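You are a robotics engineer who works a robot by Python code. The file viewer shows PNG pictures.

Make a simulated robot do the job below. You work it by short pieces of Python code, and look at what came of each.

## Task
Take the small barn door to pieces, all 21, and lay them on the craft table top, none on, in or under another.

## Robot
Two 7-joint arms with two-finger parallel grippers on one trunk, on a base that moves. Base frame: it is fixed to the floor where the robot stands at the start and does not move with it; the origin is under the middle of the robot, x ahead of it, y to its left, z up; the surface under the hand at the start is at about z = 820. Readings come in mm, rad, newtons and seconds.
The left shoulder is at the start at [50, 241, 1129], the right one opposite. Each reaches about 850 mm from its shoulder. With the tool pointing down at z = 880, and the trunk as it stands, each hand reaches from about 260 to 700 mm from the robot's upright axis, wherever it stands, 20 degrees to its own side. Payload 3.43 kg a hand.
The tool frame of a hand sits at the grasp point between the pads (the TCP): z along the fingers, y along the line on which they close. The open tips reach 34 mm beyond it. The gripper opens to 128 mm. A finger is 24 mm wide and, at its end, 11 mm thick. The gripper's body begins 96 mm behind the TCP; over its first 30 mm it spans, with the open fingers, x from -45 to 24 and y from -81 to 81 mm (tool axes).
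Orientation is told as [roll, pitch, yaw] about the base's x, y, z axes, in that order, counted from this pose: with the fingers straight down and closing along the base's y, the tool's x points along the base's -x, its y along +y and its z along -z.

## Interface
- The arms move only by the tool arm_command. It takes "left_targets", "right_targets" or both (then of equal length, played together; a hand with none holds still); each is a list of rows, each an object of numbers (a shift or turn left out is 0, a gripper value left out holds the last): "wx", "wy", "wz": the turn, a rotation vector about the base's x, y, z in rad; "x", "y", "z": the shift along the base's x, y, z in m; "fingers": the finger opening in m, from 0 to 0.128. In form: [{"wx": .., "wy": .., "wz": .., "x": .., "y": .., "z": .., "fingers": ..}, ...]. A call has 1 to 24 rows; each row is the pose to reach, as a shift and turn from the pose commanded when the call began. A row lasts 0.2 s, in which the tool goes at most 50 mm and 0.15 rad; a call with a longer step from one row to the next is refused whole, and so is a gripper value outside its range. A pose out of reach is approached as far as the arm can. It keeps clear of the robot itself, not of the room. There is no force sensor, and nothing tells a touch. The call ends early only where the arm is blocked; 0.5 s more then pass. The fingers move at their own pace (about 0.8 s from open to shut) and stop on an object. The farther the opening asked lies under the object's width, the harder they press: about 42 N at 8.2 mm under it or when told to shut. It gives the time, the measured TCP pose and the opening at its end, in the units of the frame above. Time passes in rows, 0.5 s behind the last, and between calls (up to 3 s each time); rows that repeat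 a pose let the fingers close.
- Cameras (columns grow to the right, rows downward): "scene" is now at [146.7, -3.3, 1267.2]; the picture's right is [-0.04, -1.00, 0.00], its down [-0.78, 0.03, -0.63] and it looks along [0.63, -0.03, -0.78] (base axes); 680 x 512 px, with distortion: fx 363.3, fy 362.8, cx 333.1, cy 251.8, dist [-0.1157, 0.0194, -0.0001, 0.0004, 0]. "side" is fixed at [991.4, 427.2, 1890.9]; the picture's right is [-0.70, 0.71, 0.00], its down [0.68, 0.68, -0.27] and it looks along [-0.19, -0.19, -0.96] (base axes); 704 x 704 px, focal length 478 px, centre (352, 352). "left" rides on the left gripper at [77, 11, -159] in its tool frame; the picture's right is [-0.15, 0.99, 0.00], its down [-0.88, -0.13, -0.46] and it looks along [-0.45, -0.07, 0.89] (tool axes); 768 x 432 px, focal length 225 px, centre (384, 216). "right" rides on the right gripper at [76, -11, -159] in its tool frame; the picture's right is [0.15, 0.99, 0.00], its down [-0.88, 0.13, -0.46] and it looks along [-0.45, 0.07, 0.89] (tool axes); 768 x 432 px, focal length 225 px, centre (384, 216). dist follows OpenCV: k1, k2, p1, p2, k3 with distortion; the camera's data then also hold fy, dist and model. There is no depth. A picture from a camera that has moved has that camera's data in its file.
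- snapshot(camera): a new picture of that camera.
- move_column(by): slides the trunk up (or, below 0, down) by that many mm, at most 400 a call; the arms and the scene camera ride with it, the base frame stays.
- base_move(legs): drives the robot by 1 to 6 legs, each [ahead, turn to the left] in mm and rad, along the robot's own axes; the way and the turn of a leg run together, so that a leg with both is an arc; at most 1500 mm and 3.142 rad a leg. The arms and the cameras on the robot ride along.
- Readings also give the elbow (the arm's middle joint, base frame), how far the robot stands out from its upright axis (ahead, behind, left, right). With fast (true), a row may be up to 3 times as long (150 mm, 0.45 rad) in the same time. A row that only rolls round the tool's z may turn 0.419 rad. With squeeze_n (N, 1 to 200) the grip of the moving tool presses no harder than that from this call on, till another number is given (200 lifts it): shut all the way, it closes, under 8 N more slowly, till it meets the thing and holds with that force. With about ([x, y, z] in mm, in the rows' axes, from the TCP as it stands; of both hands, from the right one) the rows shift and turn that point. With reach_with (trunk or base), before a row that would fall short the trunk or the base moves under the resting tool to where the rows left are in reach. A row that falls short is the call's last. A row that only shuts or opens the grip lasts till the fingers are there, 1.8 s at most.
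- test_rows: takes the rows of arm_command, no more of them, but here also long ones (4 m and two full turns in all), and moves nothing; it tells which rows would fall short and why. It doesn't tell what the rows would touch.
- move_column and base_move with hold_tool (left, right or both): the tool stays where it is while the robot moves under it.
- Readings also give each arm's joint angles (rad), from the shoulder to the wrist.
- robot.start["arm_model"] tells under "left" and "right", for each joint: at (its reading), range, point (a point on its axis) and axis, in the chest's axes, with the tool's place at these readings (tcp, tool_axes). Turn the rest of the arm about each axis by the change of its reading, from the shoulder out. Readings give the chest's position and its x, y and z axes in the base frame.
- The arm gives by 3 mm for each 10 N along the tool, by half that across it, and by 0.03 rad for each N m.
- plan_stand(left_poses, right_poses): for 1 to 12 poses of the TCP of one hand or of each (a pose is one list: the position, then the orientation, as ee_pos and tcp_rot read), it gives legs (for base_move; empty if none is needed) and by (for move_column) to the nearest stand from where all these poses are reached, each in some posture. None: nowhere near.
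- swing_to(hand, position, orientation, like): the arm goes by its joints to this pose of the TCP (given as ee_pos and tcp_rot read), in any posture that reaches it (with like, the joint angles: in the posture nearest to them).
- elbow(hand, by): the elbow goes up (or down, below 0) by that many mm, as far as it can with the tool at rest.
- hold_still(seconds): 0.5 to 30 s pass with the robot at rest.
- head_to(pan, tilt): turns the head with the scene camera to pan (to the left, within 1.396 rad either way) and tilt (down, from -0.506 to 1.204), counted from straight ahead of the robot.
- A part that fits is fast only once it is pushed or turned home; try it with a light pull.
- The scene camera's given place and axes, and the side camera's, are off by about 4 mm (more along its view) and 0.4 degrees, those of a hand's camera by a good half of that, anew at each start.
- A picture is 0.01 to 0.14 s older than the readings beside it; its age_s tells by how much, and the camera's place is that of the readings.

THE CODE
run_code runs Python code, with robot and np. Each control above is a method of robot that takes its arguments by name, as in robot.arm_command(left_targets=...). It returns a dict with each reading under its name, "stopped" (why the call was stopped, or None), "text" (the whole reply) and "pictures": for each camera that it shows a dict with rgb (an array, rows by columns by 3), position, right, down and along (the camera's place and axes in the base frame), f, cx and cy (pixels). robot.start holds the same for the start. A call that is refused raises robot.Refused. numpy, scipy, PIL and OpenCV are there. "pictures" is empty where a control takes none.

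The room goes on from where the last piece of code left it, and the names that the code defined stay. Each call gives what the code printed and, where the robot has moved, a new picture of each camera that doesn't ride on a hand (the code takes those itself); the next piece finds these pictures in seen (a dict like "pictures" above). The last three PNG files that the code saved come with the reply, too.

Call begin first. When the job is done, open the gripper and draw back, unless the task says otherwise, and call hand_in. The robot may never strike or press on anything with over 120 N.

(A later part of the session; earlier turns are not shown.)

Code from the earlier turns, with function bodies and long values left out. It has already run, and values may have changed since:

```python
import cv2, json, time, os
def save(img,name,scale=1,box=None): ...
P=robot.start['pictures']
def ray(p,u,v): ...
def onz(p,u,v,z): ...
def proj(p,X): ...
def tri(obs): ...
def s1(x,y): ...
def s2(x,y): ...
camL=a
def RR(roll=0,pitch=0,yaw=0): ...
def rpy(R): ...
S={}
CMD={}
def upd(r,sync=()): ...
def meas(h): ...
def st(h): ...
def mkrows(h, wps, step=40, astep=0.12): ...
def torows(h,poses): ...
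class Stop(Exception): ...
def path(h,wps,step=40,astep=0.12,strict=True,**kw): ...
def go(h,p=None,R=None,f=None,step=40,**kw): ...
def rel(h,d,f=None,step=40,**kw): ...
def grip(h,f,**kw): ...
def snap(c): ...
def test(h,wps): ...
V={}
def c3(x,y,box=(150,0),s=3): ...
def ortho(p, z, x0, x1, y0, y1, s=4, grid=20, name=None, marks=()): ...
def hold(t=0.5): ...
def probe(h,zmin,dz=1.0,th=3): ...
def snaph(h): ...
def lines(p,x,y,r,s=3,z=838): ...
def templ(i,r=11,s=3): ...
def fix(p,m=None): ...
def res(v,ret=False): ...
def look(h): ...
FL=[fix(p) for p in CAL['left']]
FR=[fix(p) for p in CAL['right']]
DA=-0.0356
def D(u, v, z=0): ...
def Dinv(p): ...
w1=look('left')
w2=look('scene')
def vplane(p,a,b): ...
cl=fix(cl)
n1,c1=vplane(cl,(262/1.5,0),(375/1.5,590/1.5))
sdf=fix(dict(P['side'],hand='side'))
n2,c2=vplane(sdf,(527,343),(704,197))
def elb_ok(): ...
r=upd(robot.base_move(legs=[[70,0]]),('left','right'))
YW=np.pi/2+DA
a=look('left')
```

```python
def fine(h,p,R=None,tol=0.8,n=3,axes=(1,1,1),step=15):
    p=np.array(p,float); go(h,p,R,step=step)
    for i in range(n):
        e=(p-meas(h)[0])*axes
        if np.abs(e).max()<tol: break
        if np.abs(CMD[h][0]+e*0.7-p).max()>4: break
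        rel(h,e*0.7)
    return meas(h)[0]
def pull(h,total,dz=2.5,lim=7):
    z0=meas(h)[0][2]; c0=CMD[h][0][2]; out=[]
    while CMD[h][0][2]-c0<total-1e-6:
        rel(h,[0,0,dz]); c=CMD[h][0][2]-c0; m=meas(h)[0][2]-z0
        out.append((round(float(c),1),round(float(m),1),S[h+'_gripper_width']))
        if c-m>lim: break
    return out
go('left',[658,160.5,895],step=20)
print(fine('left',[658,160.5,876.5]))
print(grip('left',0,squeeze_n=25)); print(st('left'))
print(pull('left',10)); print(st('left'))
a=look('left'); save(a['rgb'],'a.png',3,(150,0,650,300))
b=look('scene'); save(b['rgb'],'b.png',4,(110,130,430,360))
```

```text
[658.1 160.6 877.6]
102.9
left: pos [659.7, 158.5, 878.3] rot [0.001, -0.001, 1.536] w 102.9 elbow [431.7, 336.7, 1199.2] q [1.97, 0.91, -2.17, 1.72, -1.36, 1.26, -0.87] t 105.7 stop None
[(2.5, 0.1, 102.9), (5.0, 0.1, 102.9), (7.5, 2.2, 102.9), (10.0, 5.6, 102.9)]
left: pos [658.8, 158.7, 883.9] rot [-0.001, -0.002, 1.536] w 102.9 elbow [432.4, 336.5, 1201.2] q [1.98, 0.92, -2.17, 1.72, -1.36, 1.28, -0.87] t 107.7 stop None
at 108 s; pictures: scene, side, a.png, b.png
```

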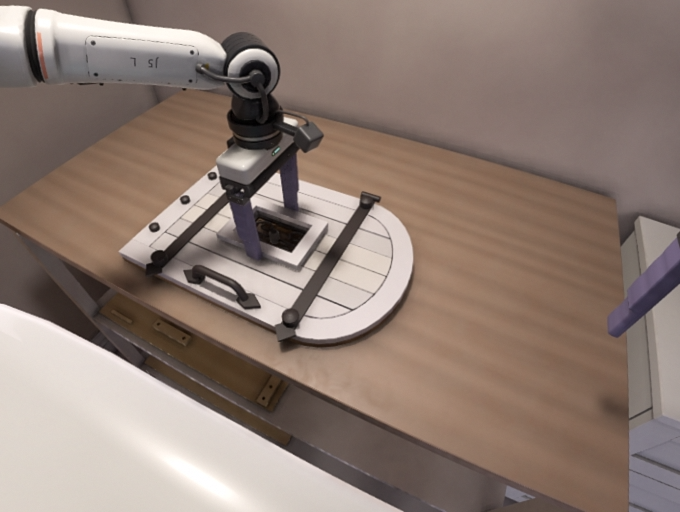

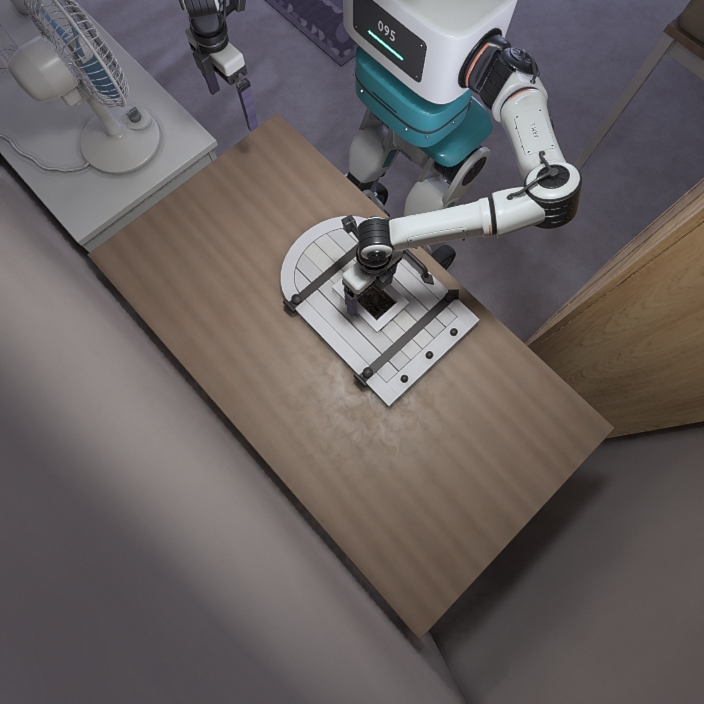

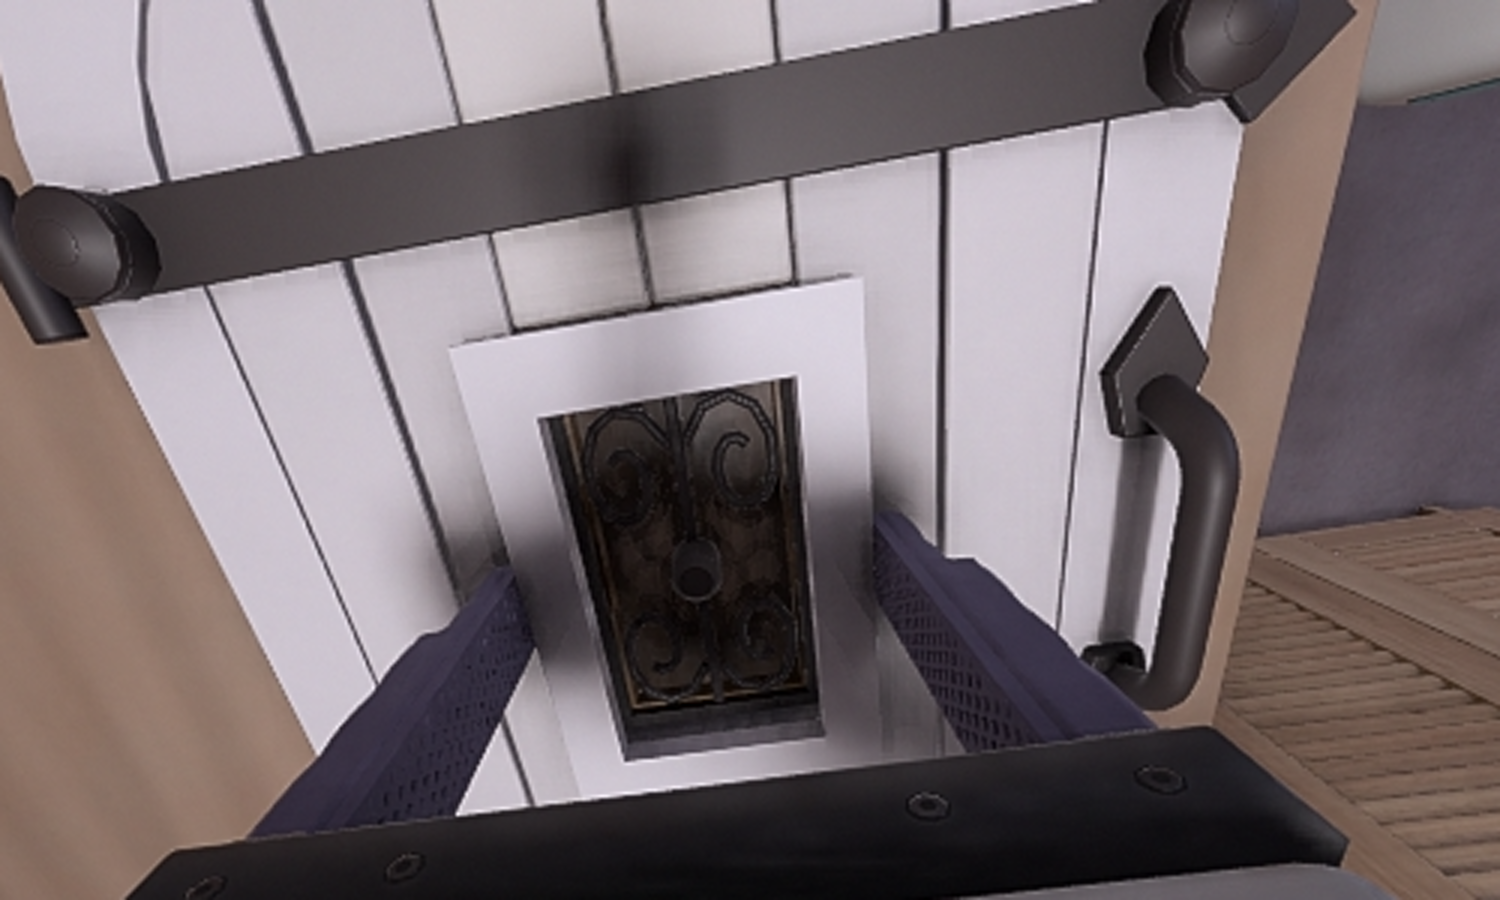

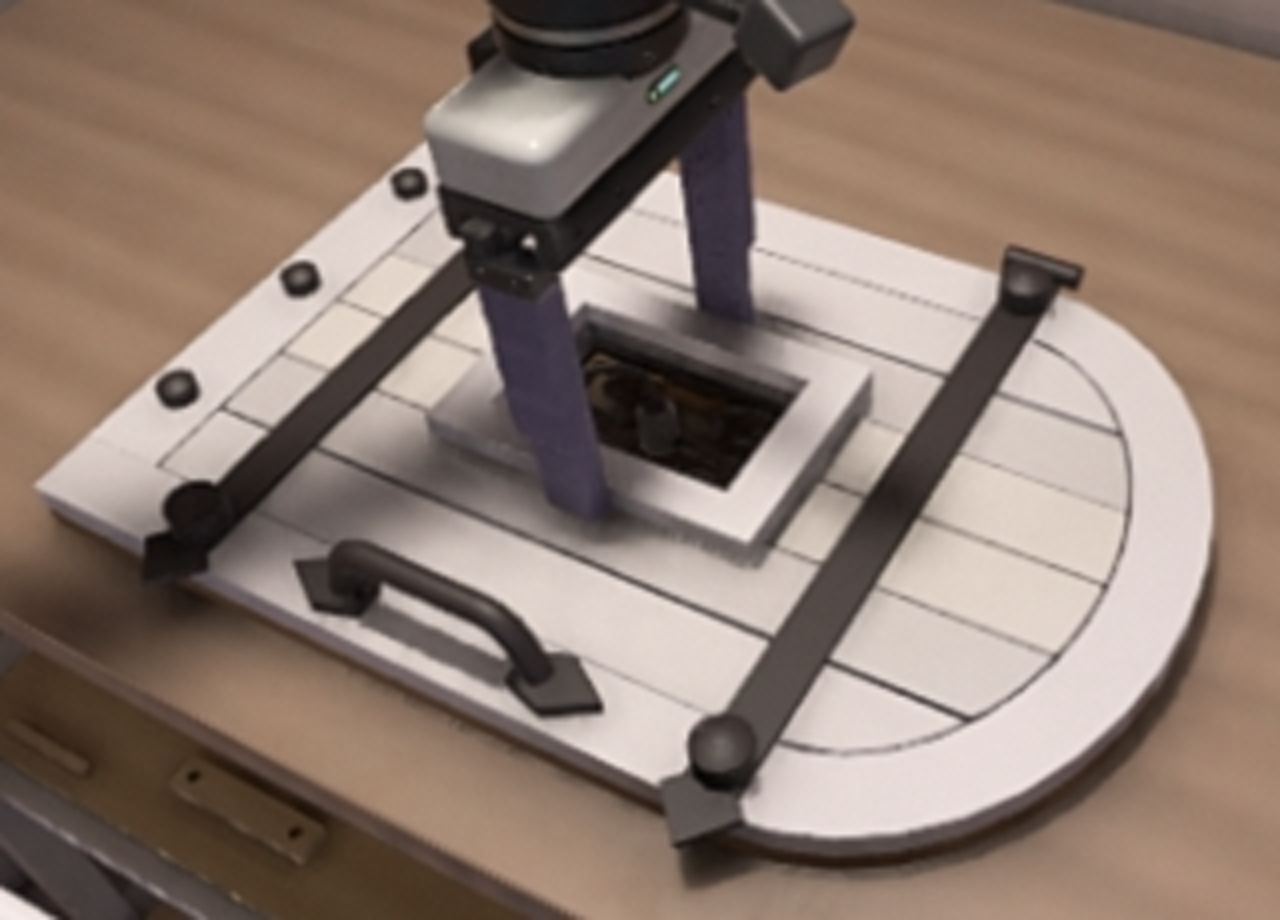

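```python
def pull(h,total,dz=2.5,lim=6):
    z0=meas(h)[0][2]; out=[]
    while CMD[h][0][2]-z0<total-1e-6:
        rel(h,[0,0,dz]); c=CMD[h][0][2]-z0; m=meas(h)[0][2]-z0
        out.append((round(float(c),1),round(float(m),1),S[h+'_gripper_width']))
        if c-m>lim: break
    return out
print(CMD['left'][0]); print(pull('left',16,4))
rel('left',[0,0,60],step=15); print(st('left'))
go('left',[640,60,1150],step=30);print(st('left'))
b=look('scene'); save(b['rgb'],'b.png',2)
```

```text
[657.8 160.3 884.2]
[(4.3, 4.7, 102.9), (8.3, 8.1, 102.9), (12.3, 10.3, 102.9), (16.3, 16.3, 102.9)]
left: pos [656.8, 158.4, 958.4] rot [-0.001, 0.0, 1.536] w 102.9 elbow [420.7, 340.0, 1226.8] q [2.11, 0.92, -2.11, 1.71, -1.26, 1.44, -0.9] t 111.4 stop None
left: pos [637.6, 56.9, 1151.4] rot [-0.001, 0.0, 1.536] w 102.9 elbow [432.1, 264.0, 1312.2] q [2.36, 0.6, -1.92, 1.46, -0.96, 1.78, -0.77] t 113.4 stop None
at 113 s; pictures: scene, side, b.png
```

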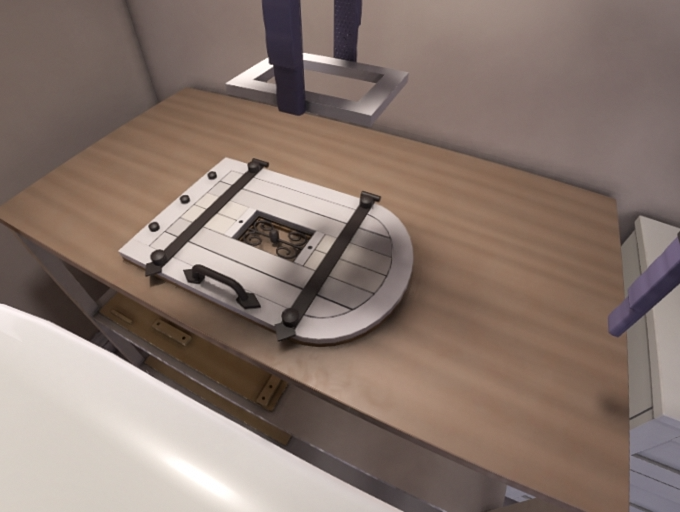

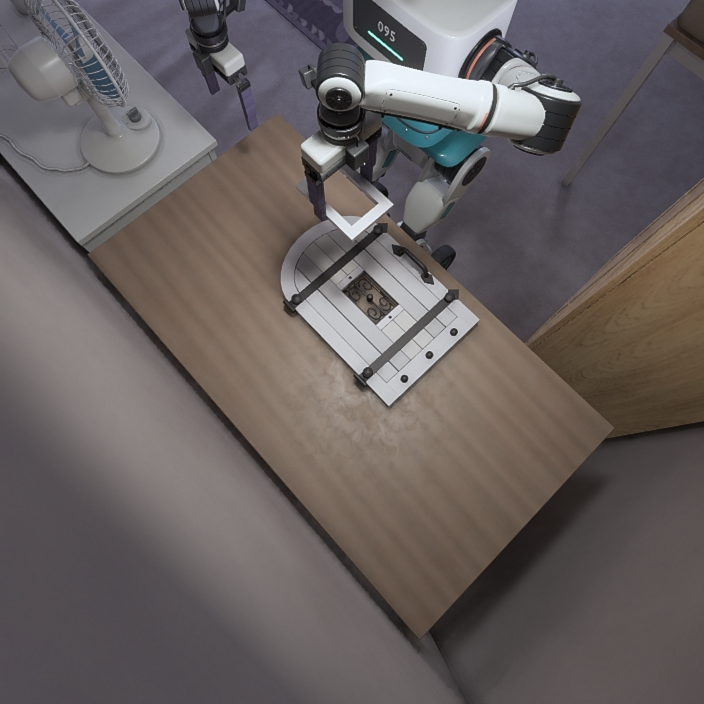

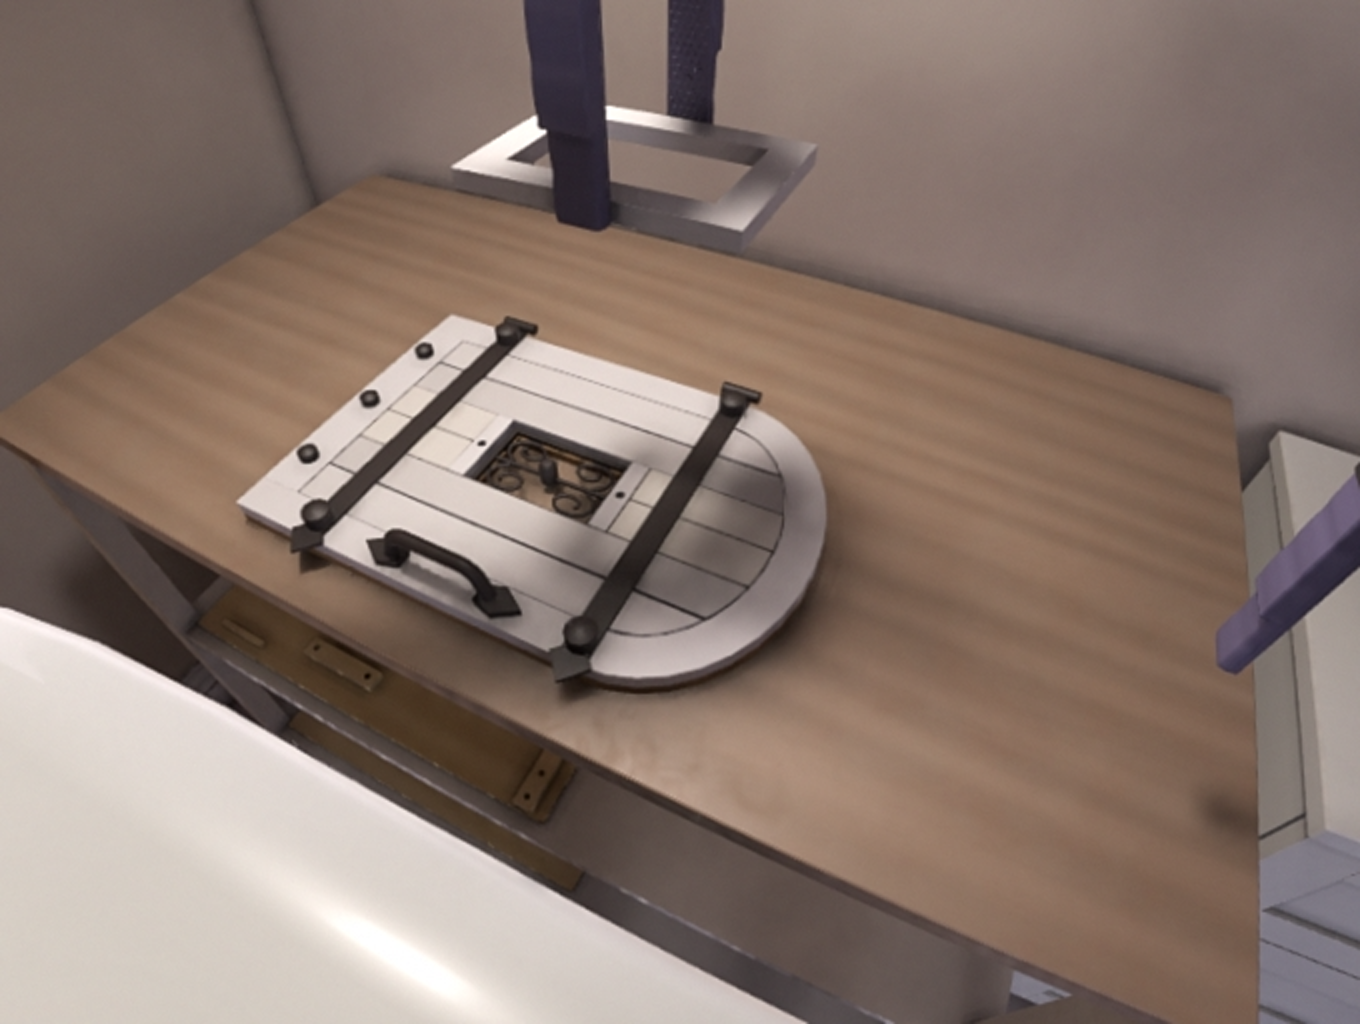

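```python
go('left',[590,20,1270],step=30);print(st('left'))
upd(robot.head_to(pan=0.5,tilt=0.1))
b=look('scene'); uv=proj(b,meas('left')[0]-[0,0,34])[0]; print(uv,b['position']); u,w=uv.astype(int)
save(b['rgb'],'b.png',4,(max(0,u-160),w-80,u+160,w+80))
upd(robot.head_to(pan=0.6,tilt=0.85))
go('left',[660,160,1000],step=35)
a=look('left'); save(a['rgb'],'a.png',3,(150,0,650,300))
```

```text
left: pos [588.6, 17.5, 1269.4] rot [-0.001, -0.002, 1.534] w 102.9 elbow [403.8, 210.3, 1371.1] q [2.56, 0.42, -1.9, 1.22, -0.76, 1.98, -0.75] t 114.8 stop None
[358.  343.4] [ 324.7  -92.7 1338.5]
at 120 s; pictures: scene, side, b.png, a.png
```

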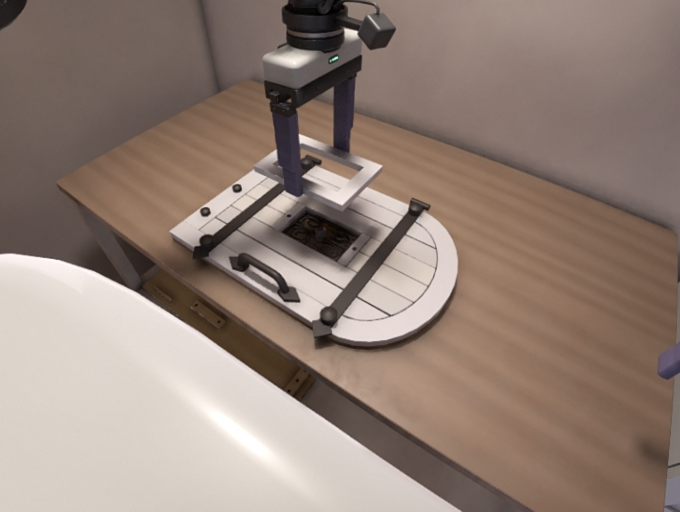

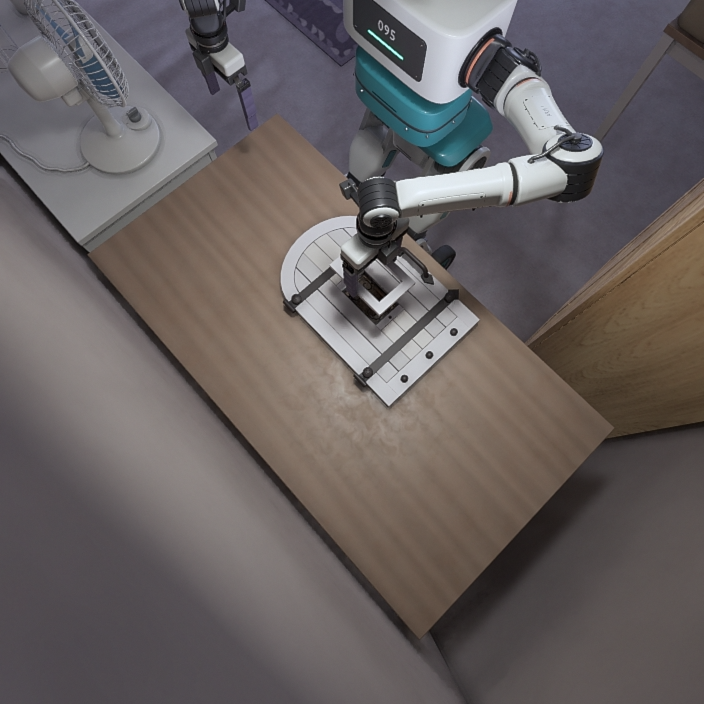

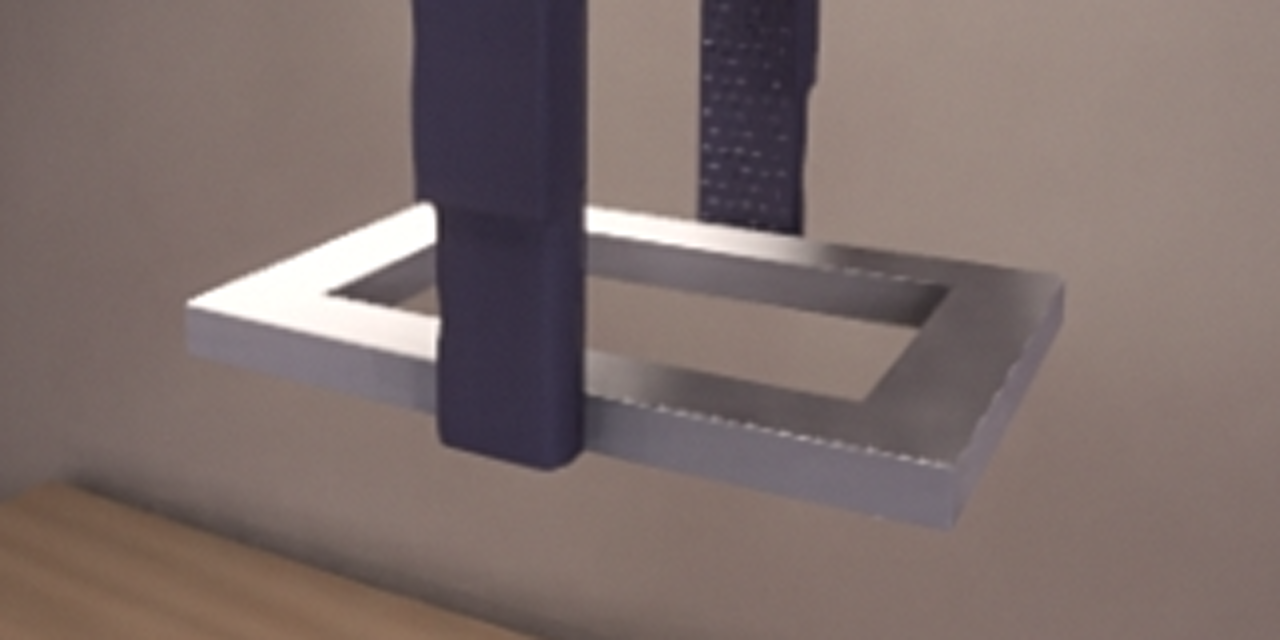

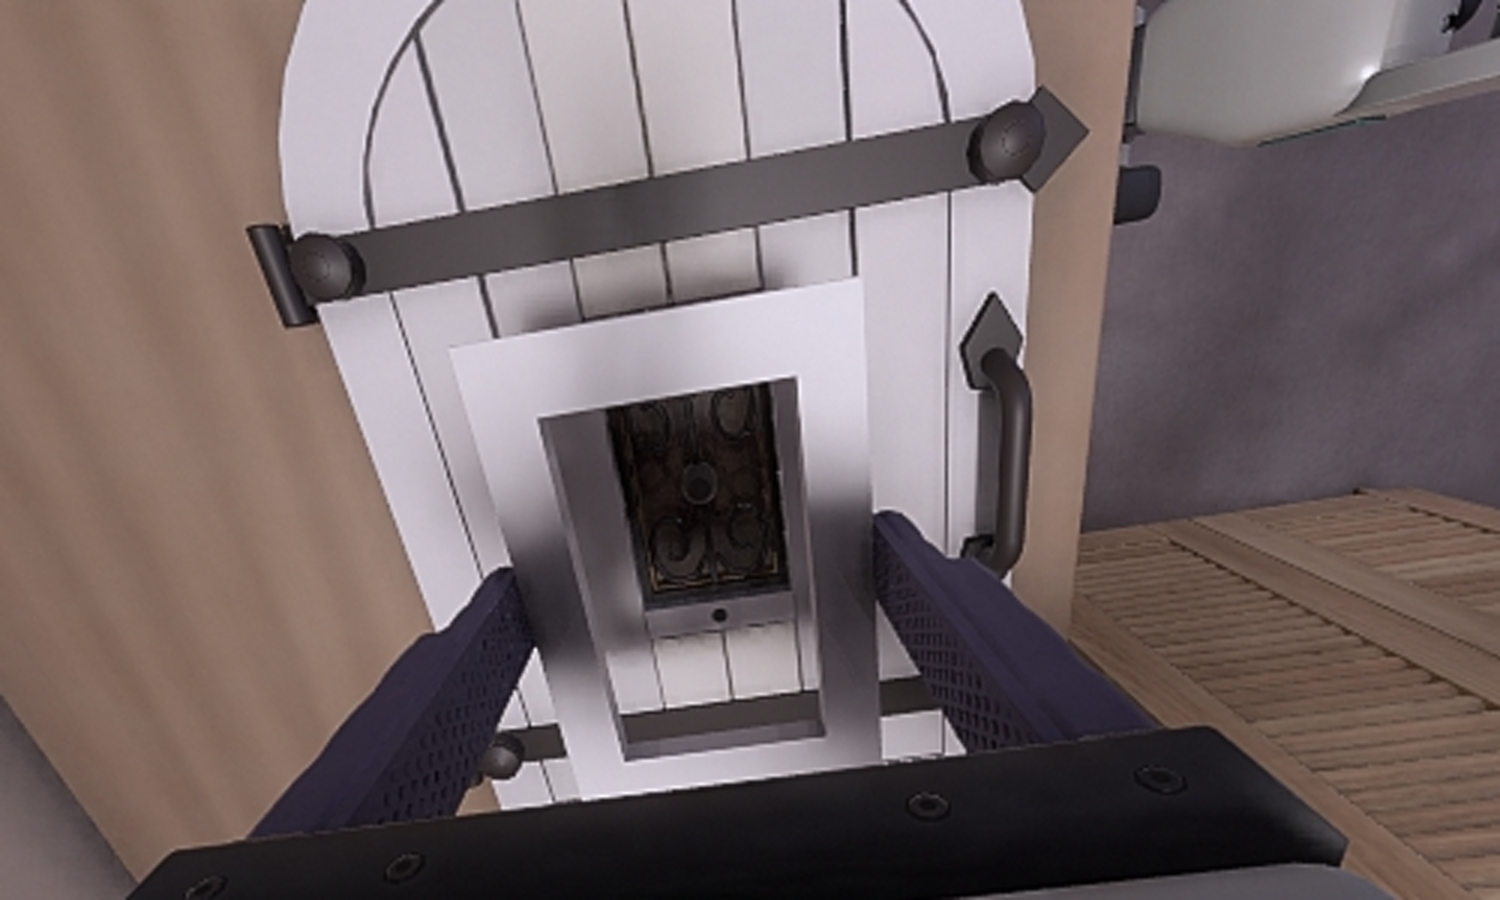

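```python
def lower(h,z,dz=2.5,lim=3.0):
    out=[]
    while meas(h)[0][2]>z+0.6 and CMD[h][0][2]>z-3:
        rel(h,[0,0,-min(dz,max(1.0,meas(h)[0][2]-z))]); c=CMD[h][0][2]; m=meas(h)[0][2]
        out.append((round(float(c),1),round(float(m),1)))
        if m-c>lim: break
    return out
path('left',[((660,400,950),None,None),((570,560,930),None,None)],step=30); print(st('left'),elb_ok())
go('left',[570,560,872],step=20); print(lower('left',857.3)); print(st('left'))
grip('left',120); rel('left',[0,0,70],step=20)
a=look('left'); save(a['rgb'],'a.png',3,(150,0,650,300))
path('left',[((660,400,950),None,None),((700,170,930),RR(yaw=DA),None)]); hold(); print(st('left'))
a=look('left'); save(a['rgb'],'b.png',5,(230,40,510,220)); V['w1']=a
ortho(a,840.6,590,730,60,260,6,name='c.png');
```

```text
left: pos [570.6, 560.6, 929.2] rot [-0.001, 0.0, 1.534] w 102.9 elbow [309.9, 410.1, 1157.0] q [2.05, 1.4, -2.07, 0.92, -1.49, 1.6, -2.07] t 123.7 stop None 52
[(869.5, 868.8), (867.0, 866.6), (864.5, 864.8), (862.0, 862.9), (859.5, 862.8)]
left: pos [571.1, 558.2, 862.8] rot [-0.002, -0.002, 1.536] w 102.9 elbow [314.3, 407.7, 1144.7] q [1.86, 1.4, -2.1, 0.92, -1.38, 1.4, -2.08] t 127.2 stop None
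left: pos [699.5, 167.3, 928.9] rot [-0.001, 0.001, -0.036] w 119.7 elbow [443.7, 326.3, 1191.0] q [1.89, 0.88, -1.93, 1.52, -1.36, 1.47, -2.55] t 133.8 stop None
at 134 s; pictures: scene, side, a.png, b.png, c.png
```

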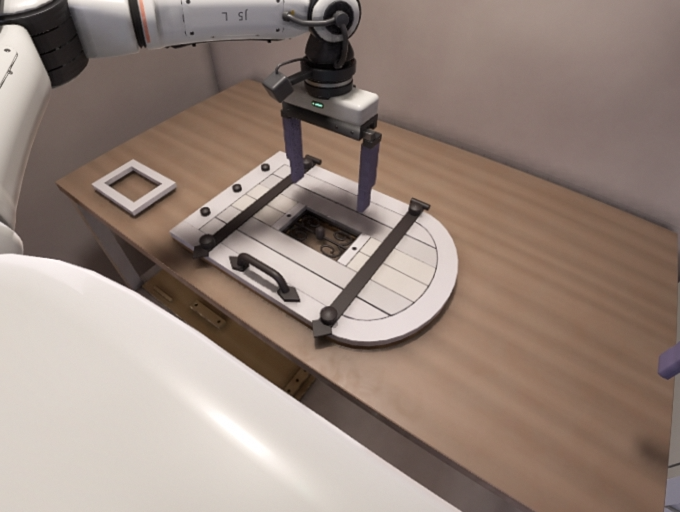

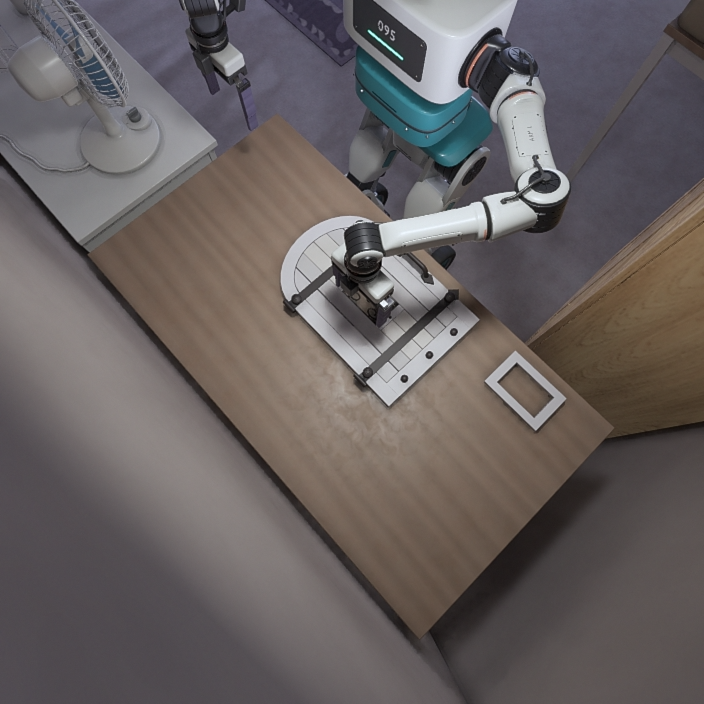

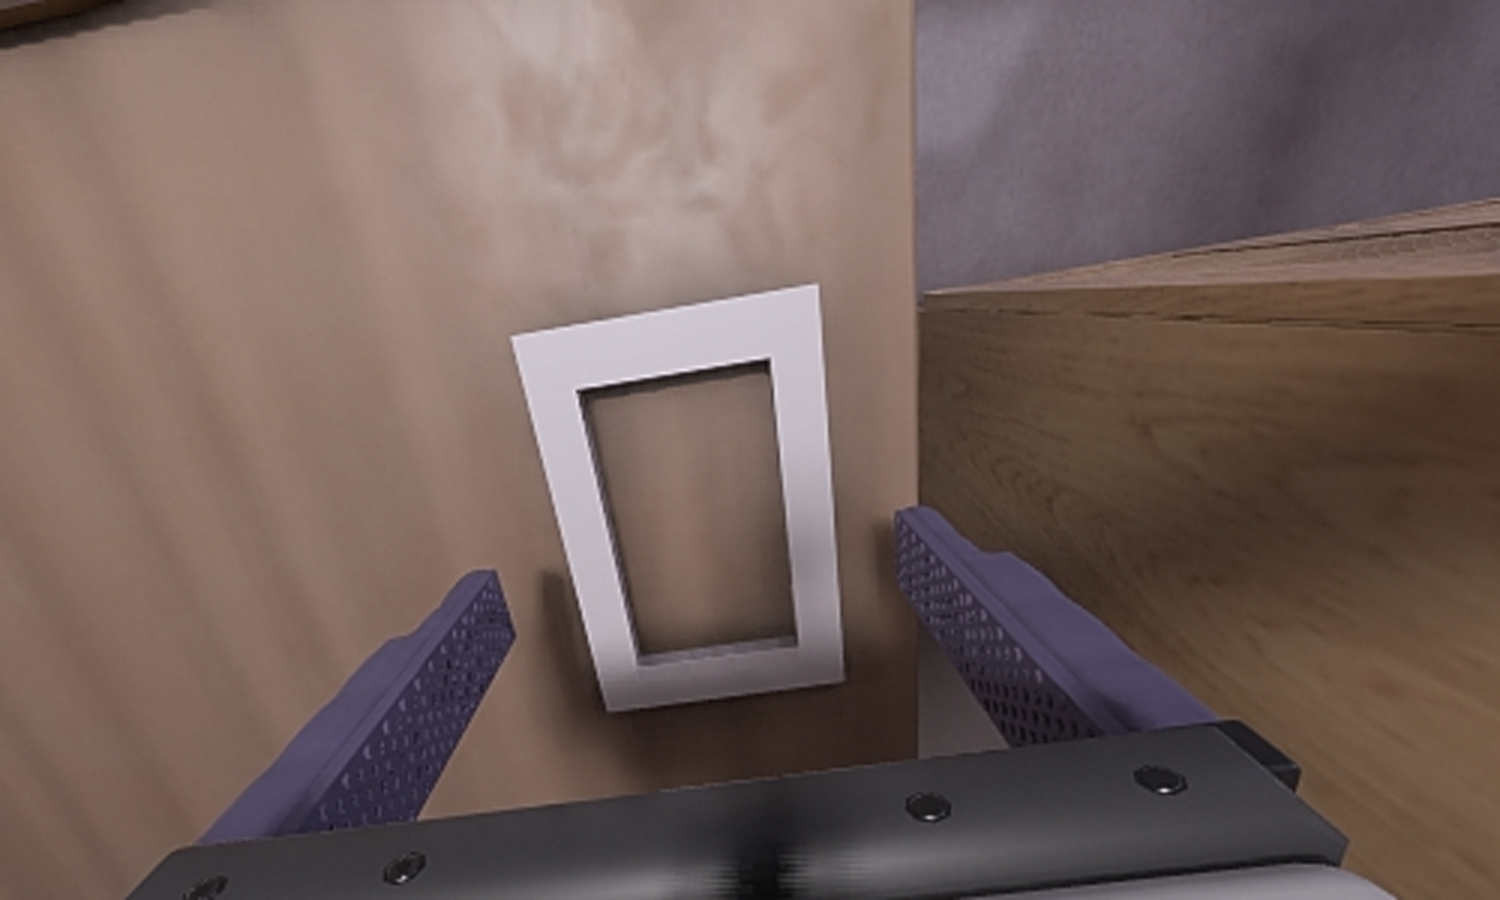

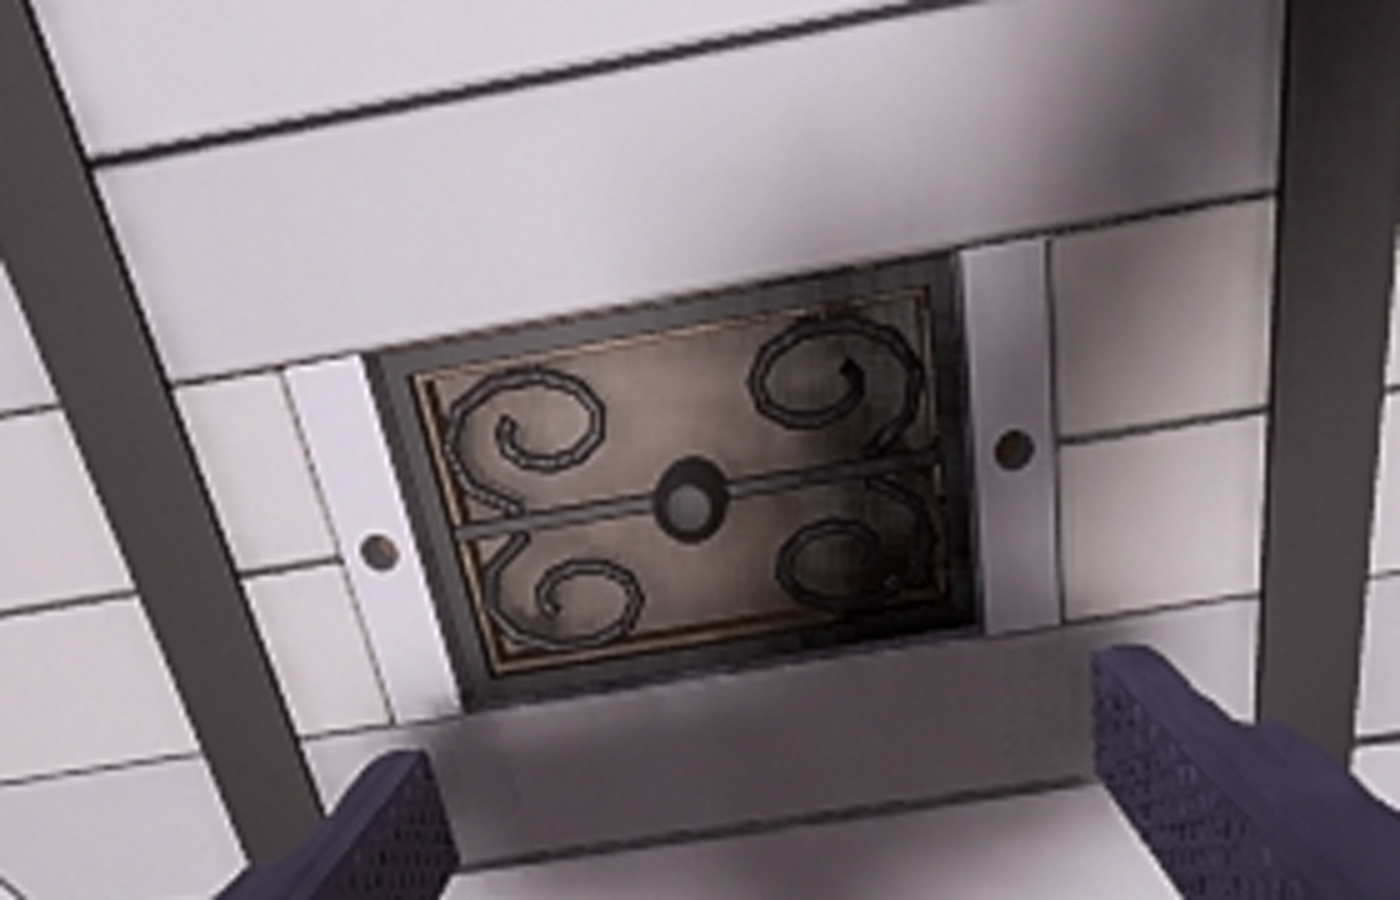

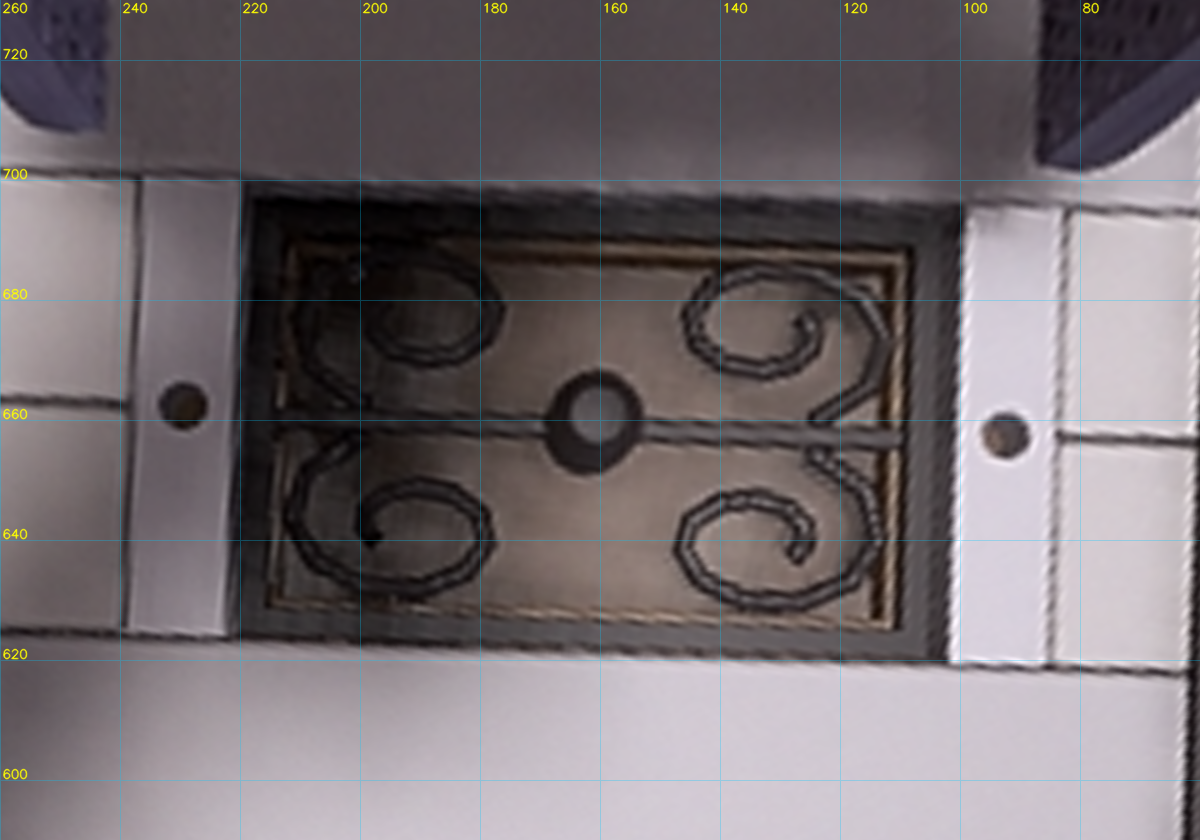

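```python
def patch(p,X,r=14,s=10):
    uv=proj(p,X)[0]; M=np.array([[s,0,r*s-uv[0]*s],[0,s,r*s-uv[1]*s]],float)
    return cv2.warpAffine(p['rgb'],M,(2*r*s,2*r*s),flags=cv2.INTER_CUBIC),uv
def cyl(p,c,rad,z0,z1,r=20,s=7,top=None):
    im,uv=patch(p,[c[0],c[1],(z0+z1)/2],r,s); im=np.clip(255*(im/255.)**0.6,0,255).astype(np.uint8)
    t=np.linspace(0,2*np.pi,16,endpoint=False)
    for z,col in((z0,(0,255,0)),(z1,(255,0,0))):
        for q in (proj(p,np.c_[c[0]+rad*np.cos(t),c[1]+rad*np.sin(t),np.full(16,z)])-uv)*s+r*s: cv2.circle(im,tuple(np.round(q).astype(int)),1,col,-1)
    if top: cv2.circle(im,tuple(np.round((proj(p,[c[0],c[1],top])[0]-uv)*s+r*s).astype(int)),2,(255,255,0),-1)
    return im
tt=fix(dict(V['t'],hand='left'))
KN=D(0,-174.6); print(KN,D(0,20),D(131,-44),D(-131,-44),D(-131,-284),D(131,-284))
rows=[[cyl(p,KN,8,833,845,top=848) for p in (V['w1'],FL[0],FL[4],FR[0],FR[1])],
      [cyl(p,D(0,20),9,840.6,845,top=850) for p in (tt,FL[0],FL[1],FL[4],FR[1])],
      [cyl(p,D(-131,-44),11.5,845,857,top=861) for p in (FL[0],FL[2],FL[6],FR[1],FR[5])],
      [cyl(p,D(131,-284),11.5,845,857,top=861) for p in (FL[1],FL[3],FL[5],FR[0],FR[2])]]
save(np.vstack([np.hstack(r) for r in rows]),'a.png')
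```

```text
[658.  160.6   0. ] [664.9 355.1   0. ] [793.6 286.5   0. ] [531.7 295.8   0. ] [523.2  55.9   0. ] [785.   46.6   0. ]
at 134 s; pictures: a.png
```

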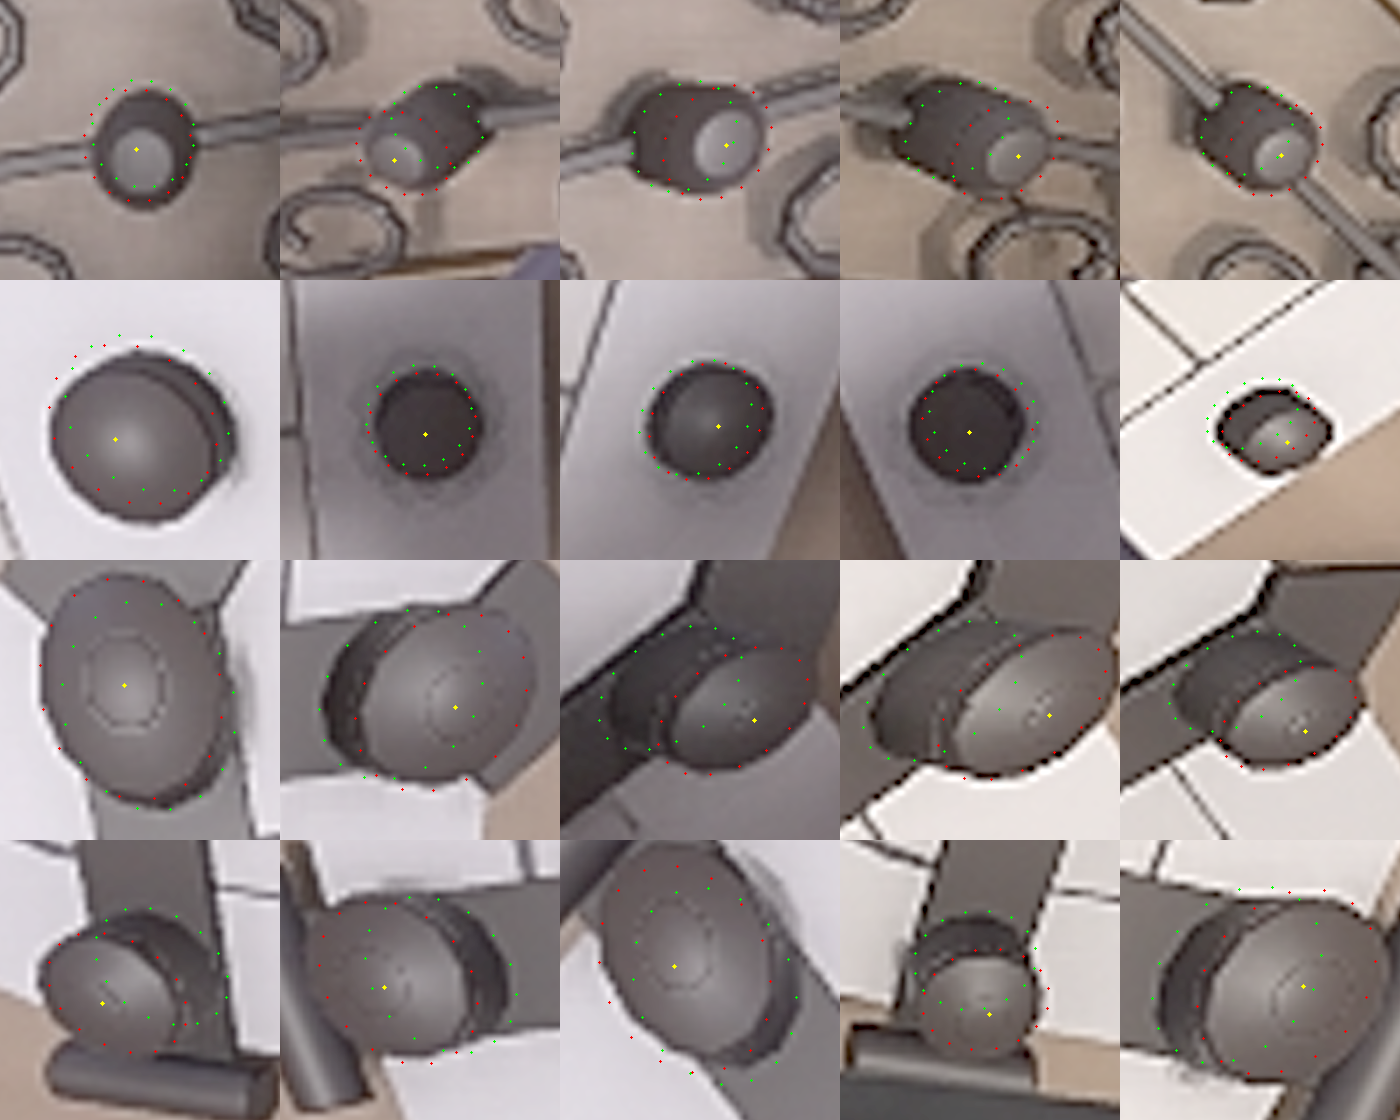

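```python
def RT(yaw,tilt): return RR(pitch=-tilt,yaw=yaw)
def corner_tcp(c,R):
    s=1 if R[2,0]<-1e-6 else (-1 if R[2,0]>1e-6 else 0)
    return np.array(c,float)-34*R[:,2]-12*s*R[:,0]
Rg=RT(DA,0.5); pg=corner_tcp([656,160.7,834],Rg); print(pg)
print(test('left',[(pg+[0,0,50],Rg),(corner_tcp([925,330,900],Rg),Rg),(corner_tcp([925,330,826],Rg),Rg)]))
go('left',pg+[0,0,50],Rg,45); go('left',pg+[0,0,18],step=16); print(fine('left',pg,step=9))
print(grip('left',0,squeeze_n=25)); zg=meas('left')[0].copy(); print(st('left'))
print(pull('left',18,3))
a=look('left'); save(a['rgb'],'a.png',4,(200,60,580,300))
b=look('scene'); save(b['rgb'],'b.png',4,(160,130,480,360))
```

```text
[650.2 160.9 869.6]
left hand would fall short: row 2, 3 (row 2: joint 7 at its end (1 is at the shoulder); short by 59.0 mm and 0.0 rad; no clear posture reaches the last pose from here; it does with the base 100.0 mm ahead and 0.0 to the left; it does with the tool turned by [0.314, -0.384, 0.175] rad about the base axes; with reach_with the robot looks for a place from which the rows are in reach)
[649.9 160.3 870.5]
15.1
left: pos [650.2, 159.9, 869.9] rot [0.001, -0.499, -0.039] w 15.1 elbow [356.5, 394.1, 1152.0] q [1.89, 1.24, -2.1, 2.2, -2.09, 1.06, -2.04] t 140.2 stop None
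[(2.0, 0.1, 15.1), (5.0, 3.6, 15.1), (8.0, 6.9, 15.1), (11.0, 9.1, 15.1), (14.0, 12.2, 15.1), (17.0, 16.3, 15.1), (20.0, 19.4, 15.1)]
at 145 s; pictures: scene, side, a.png, b.png
```

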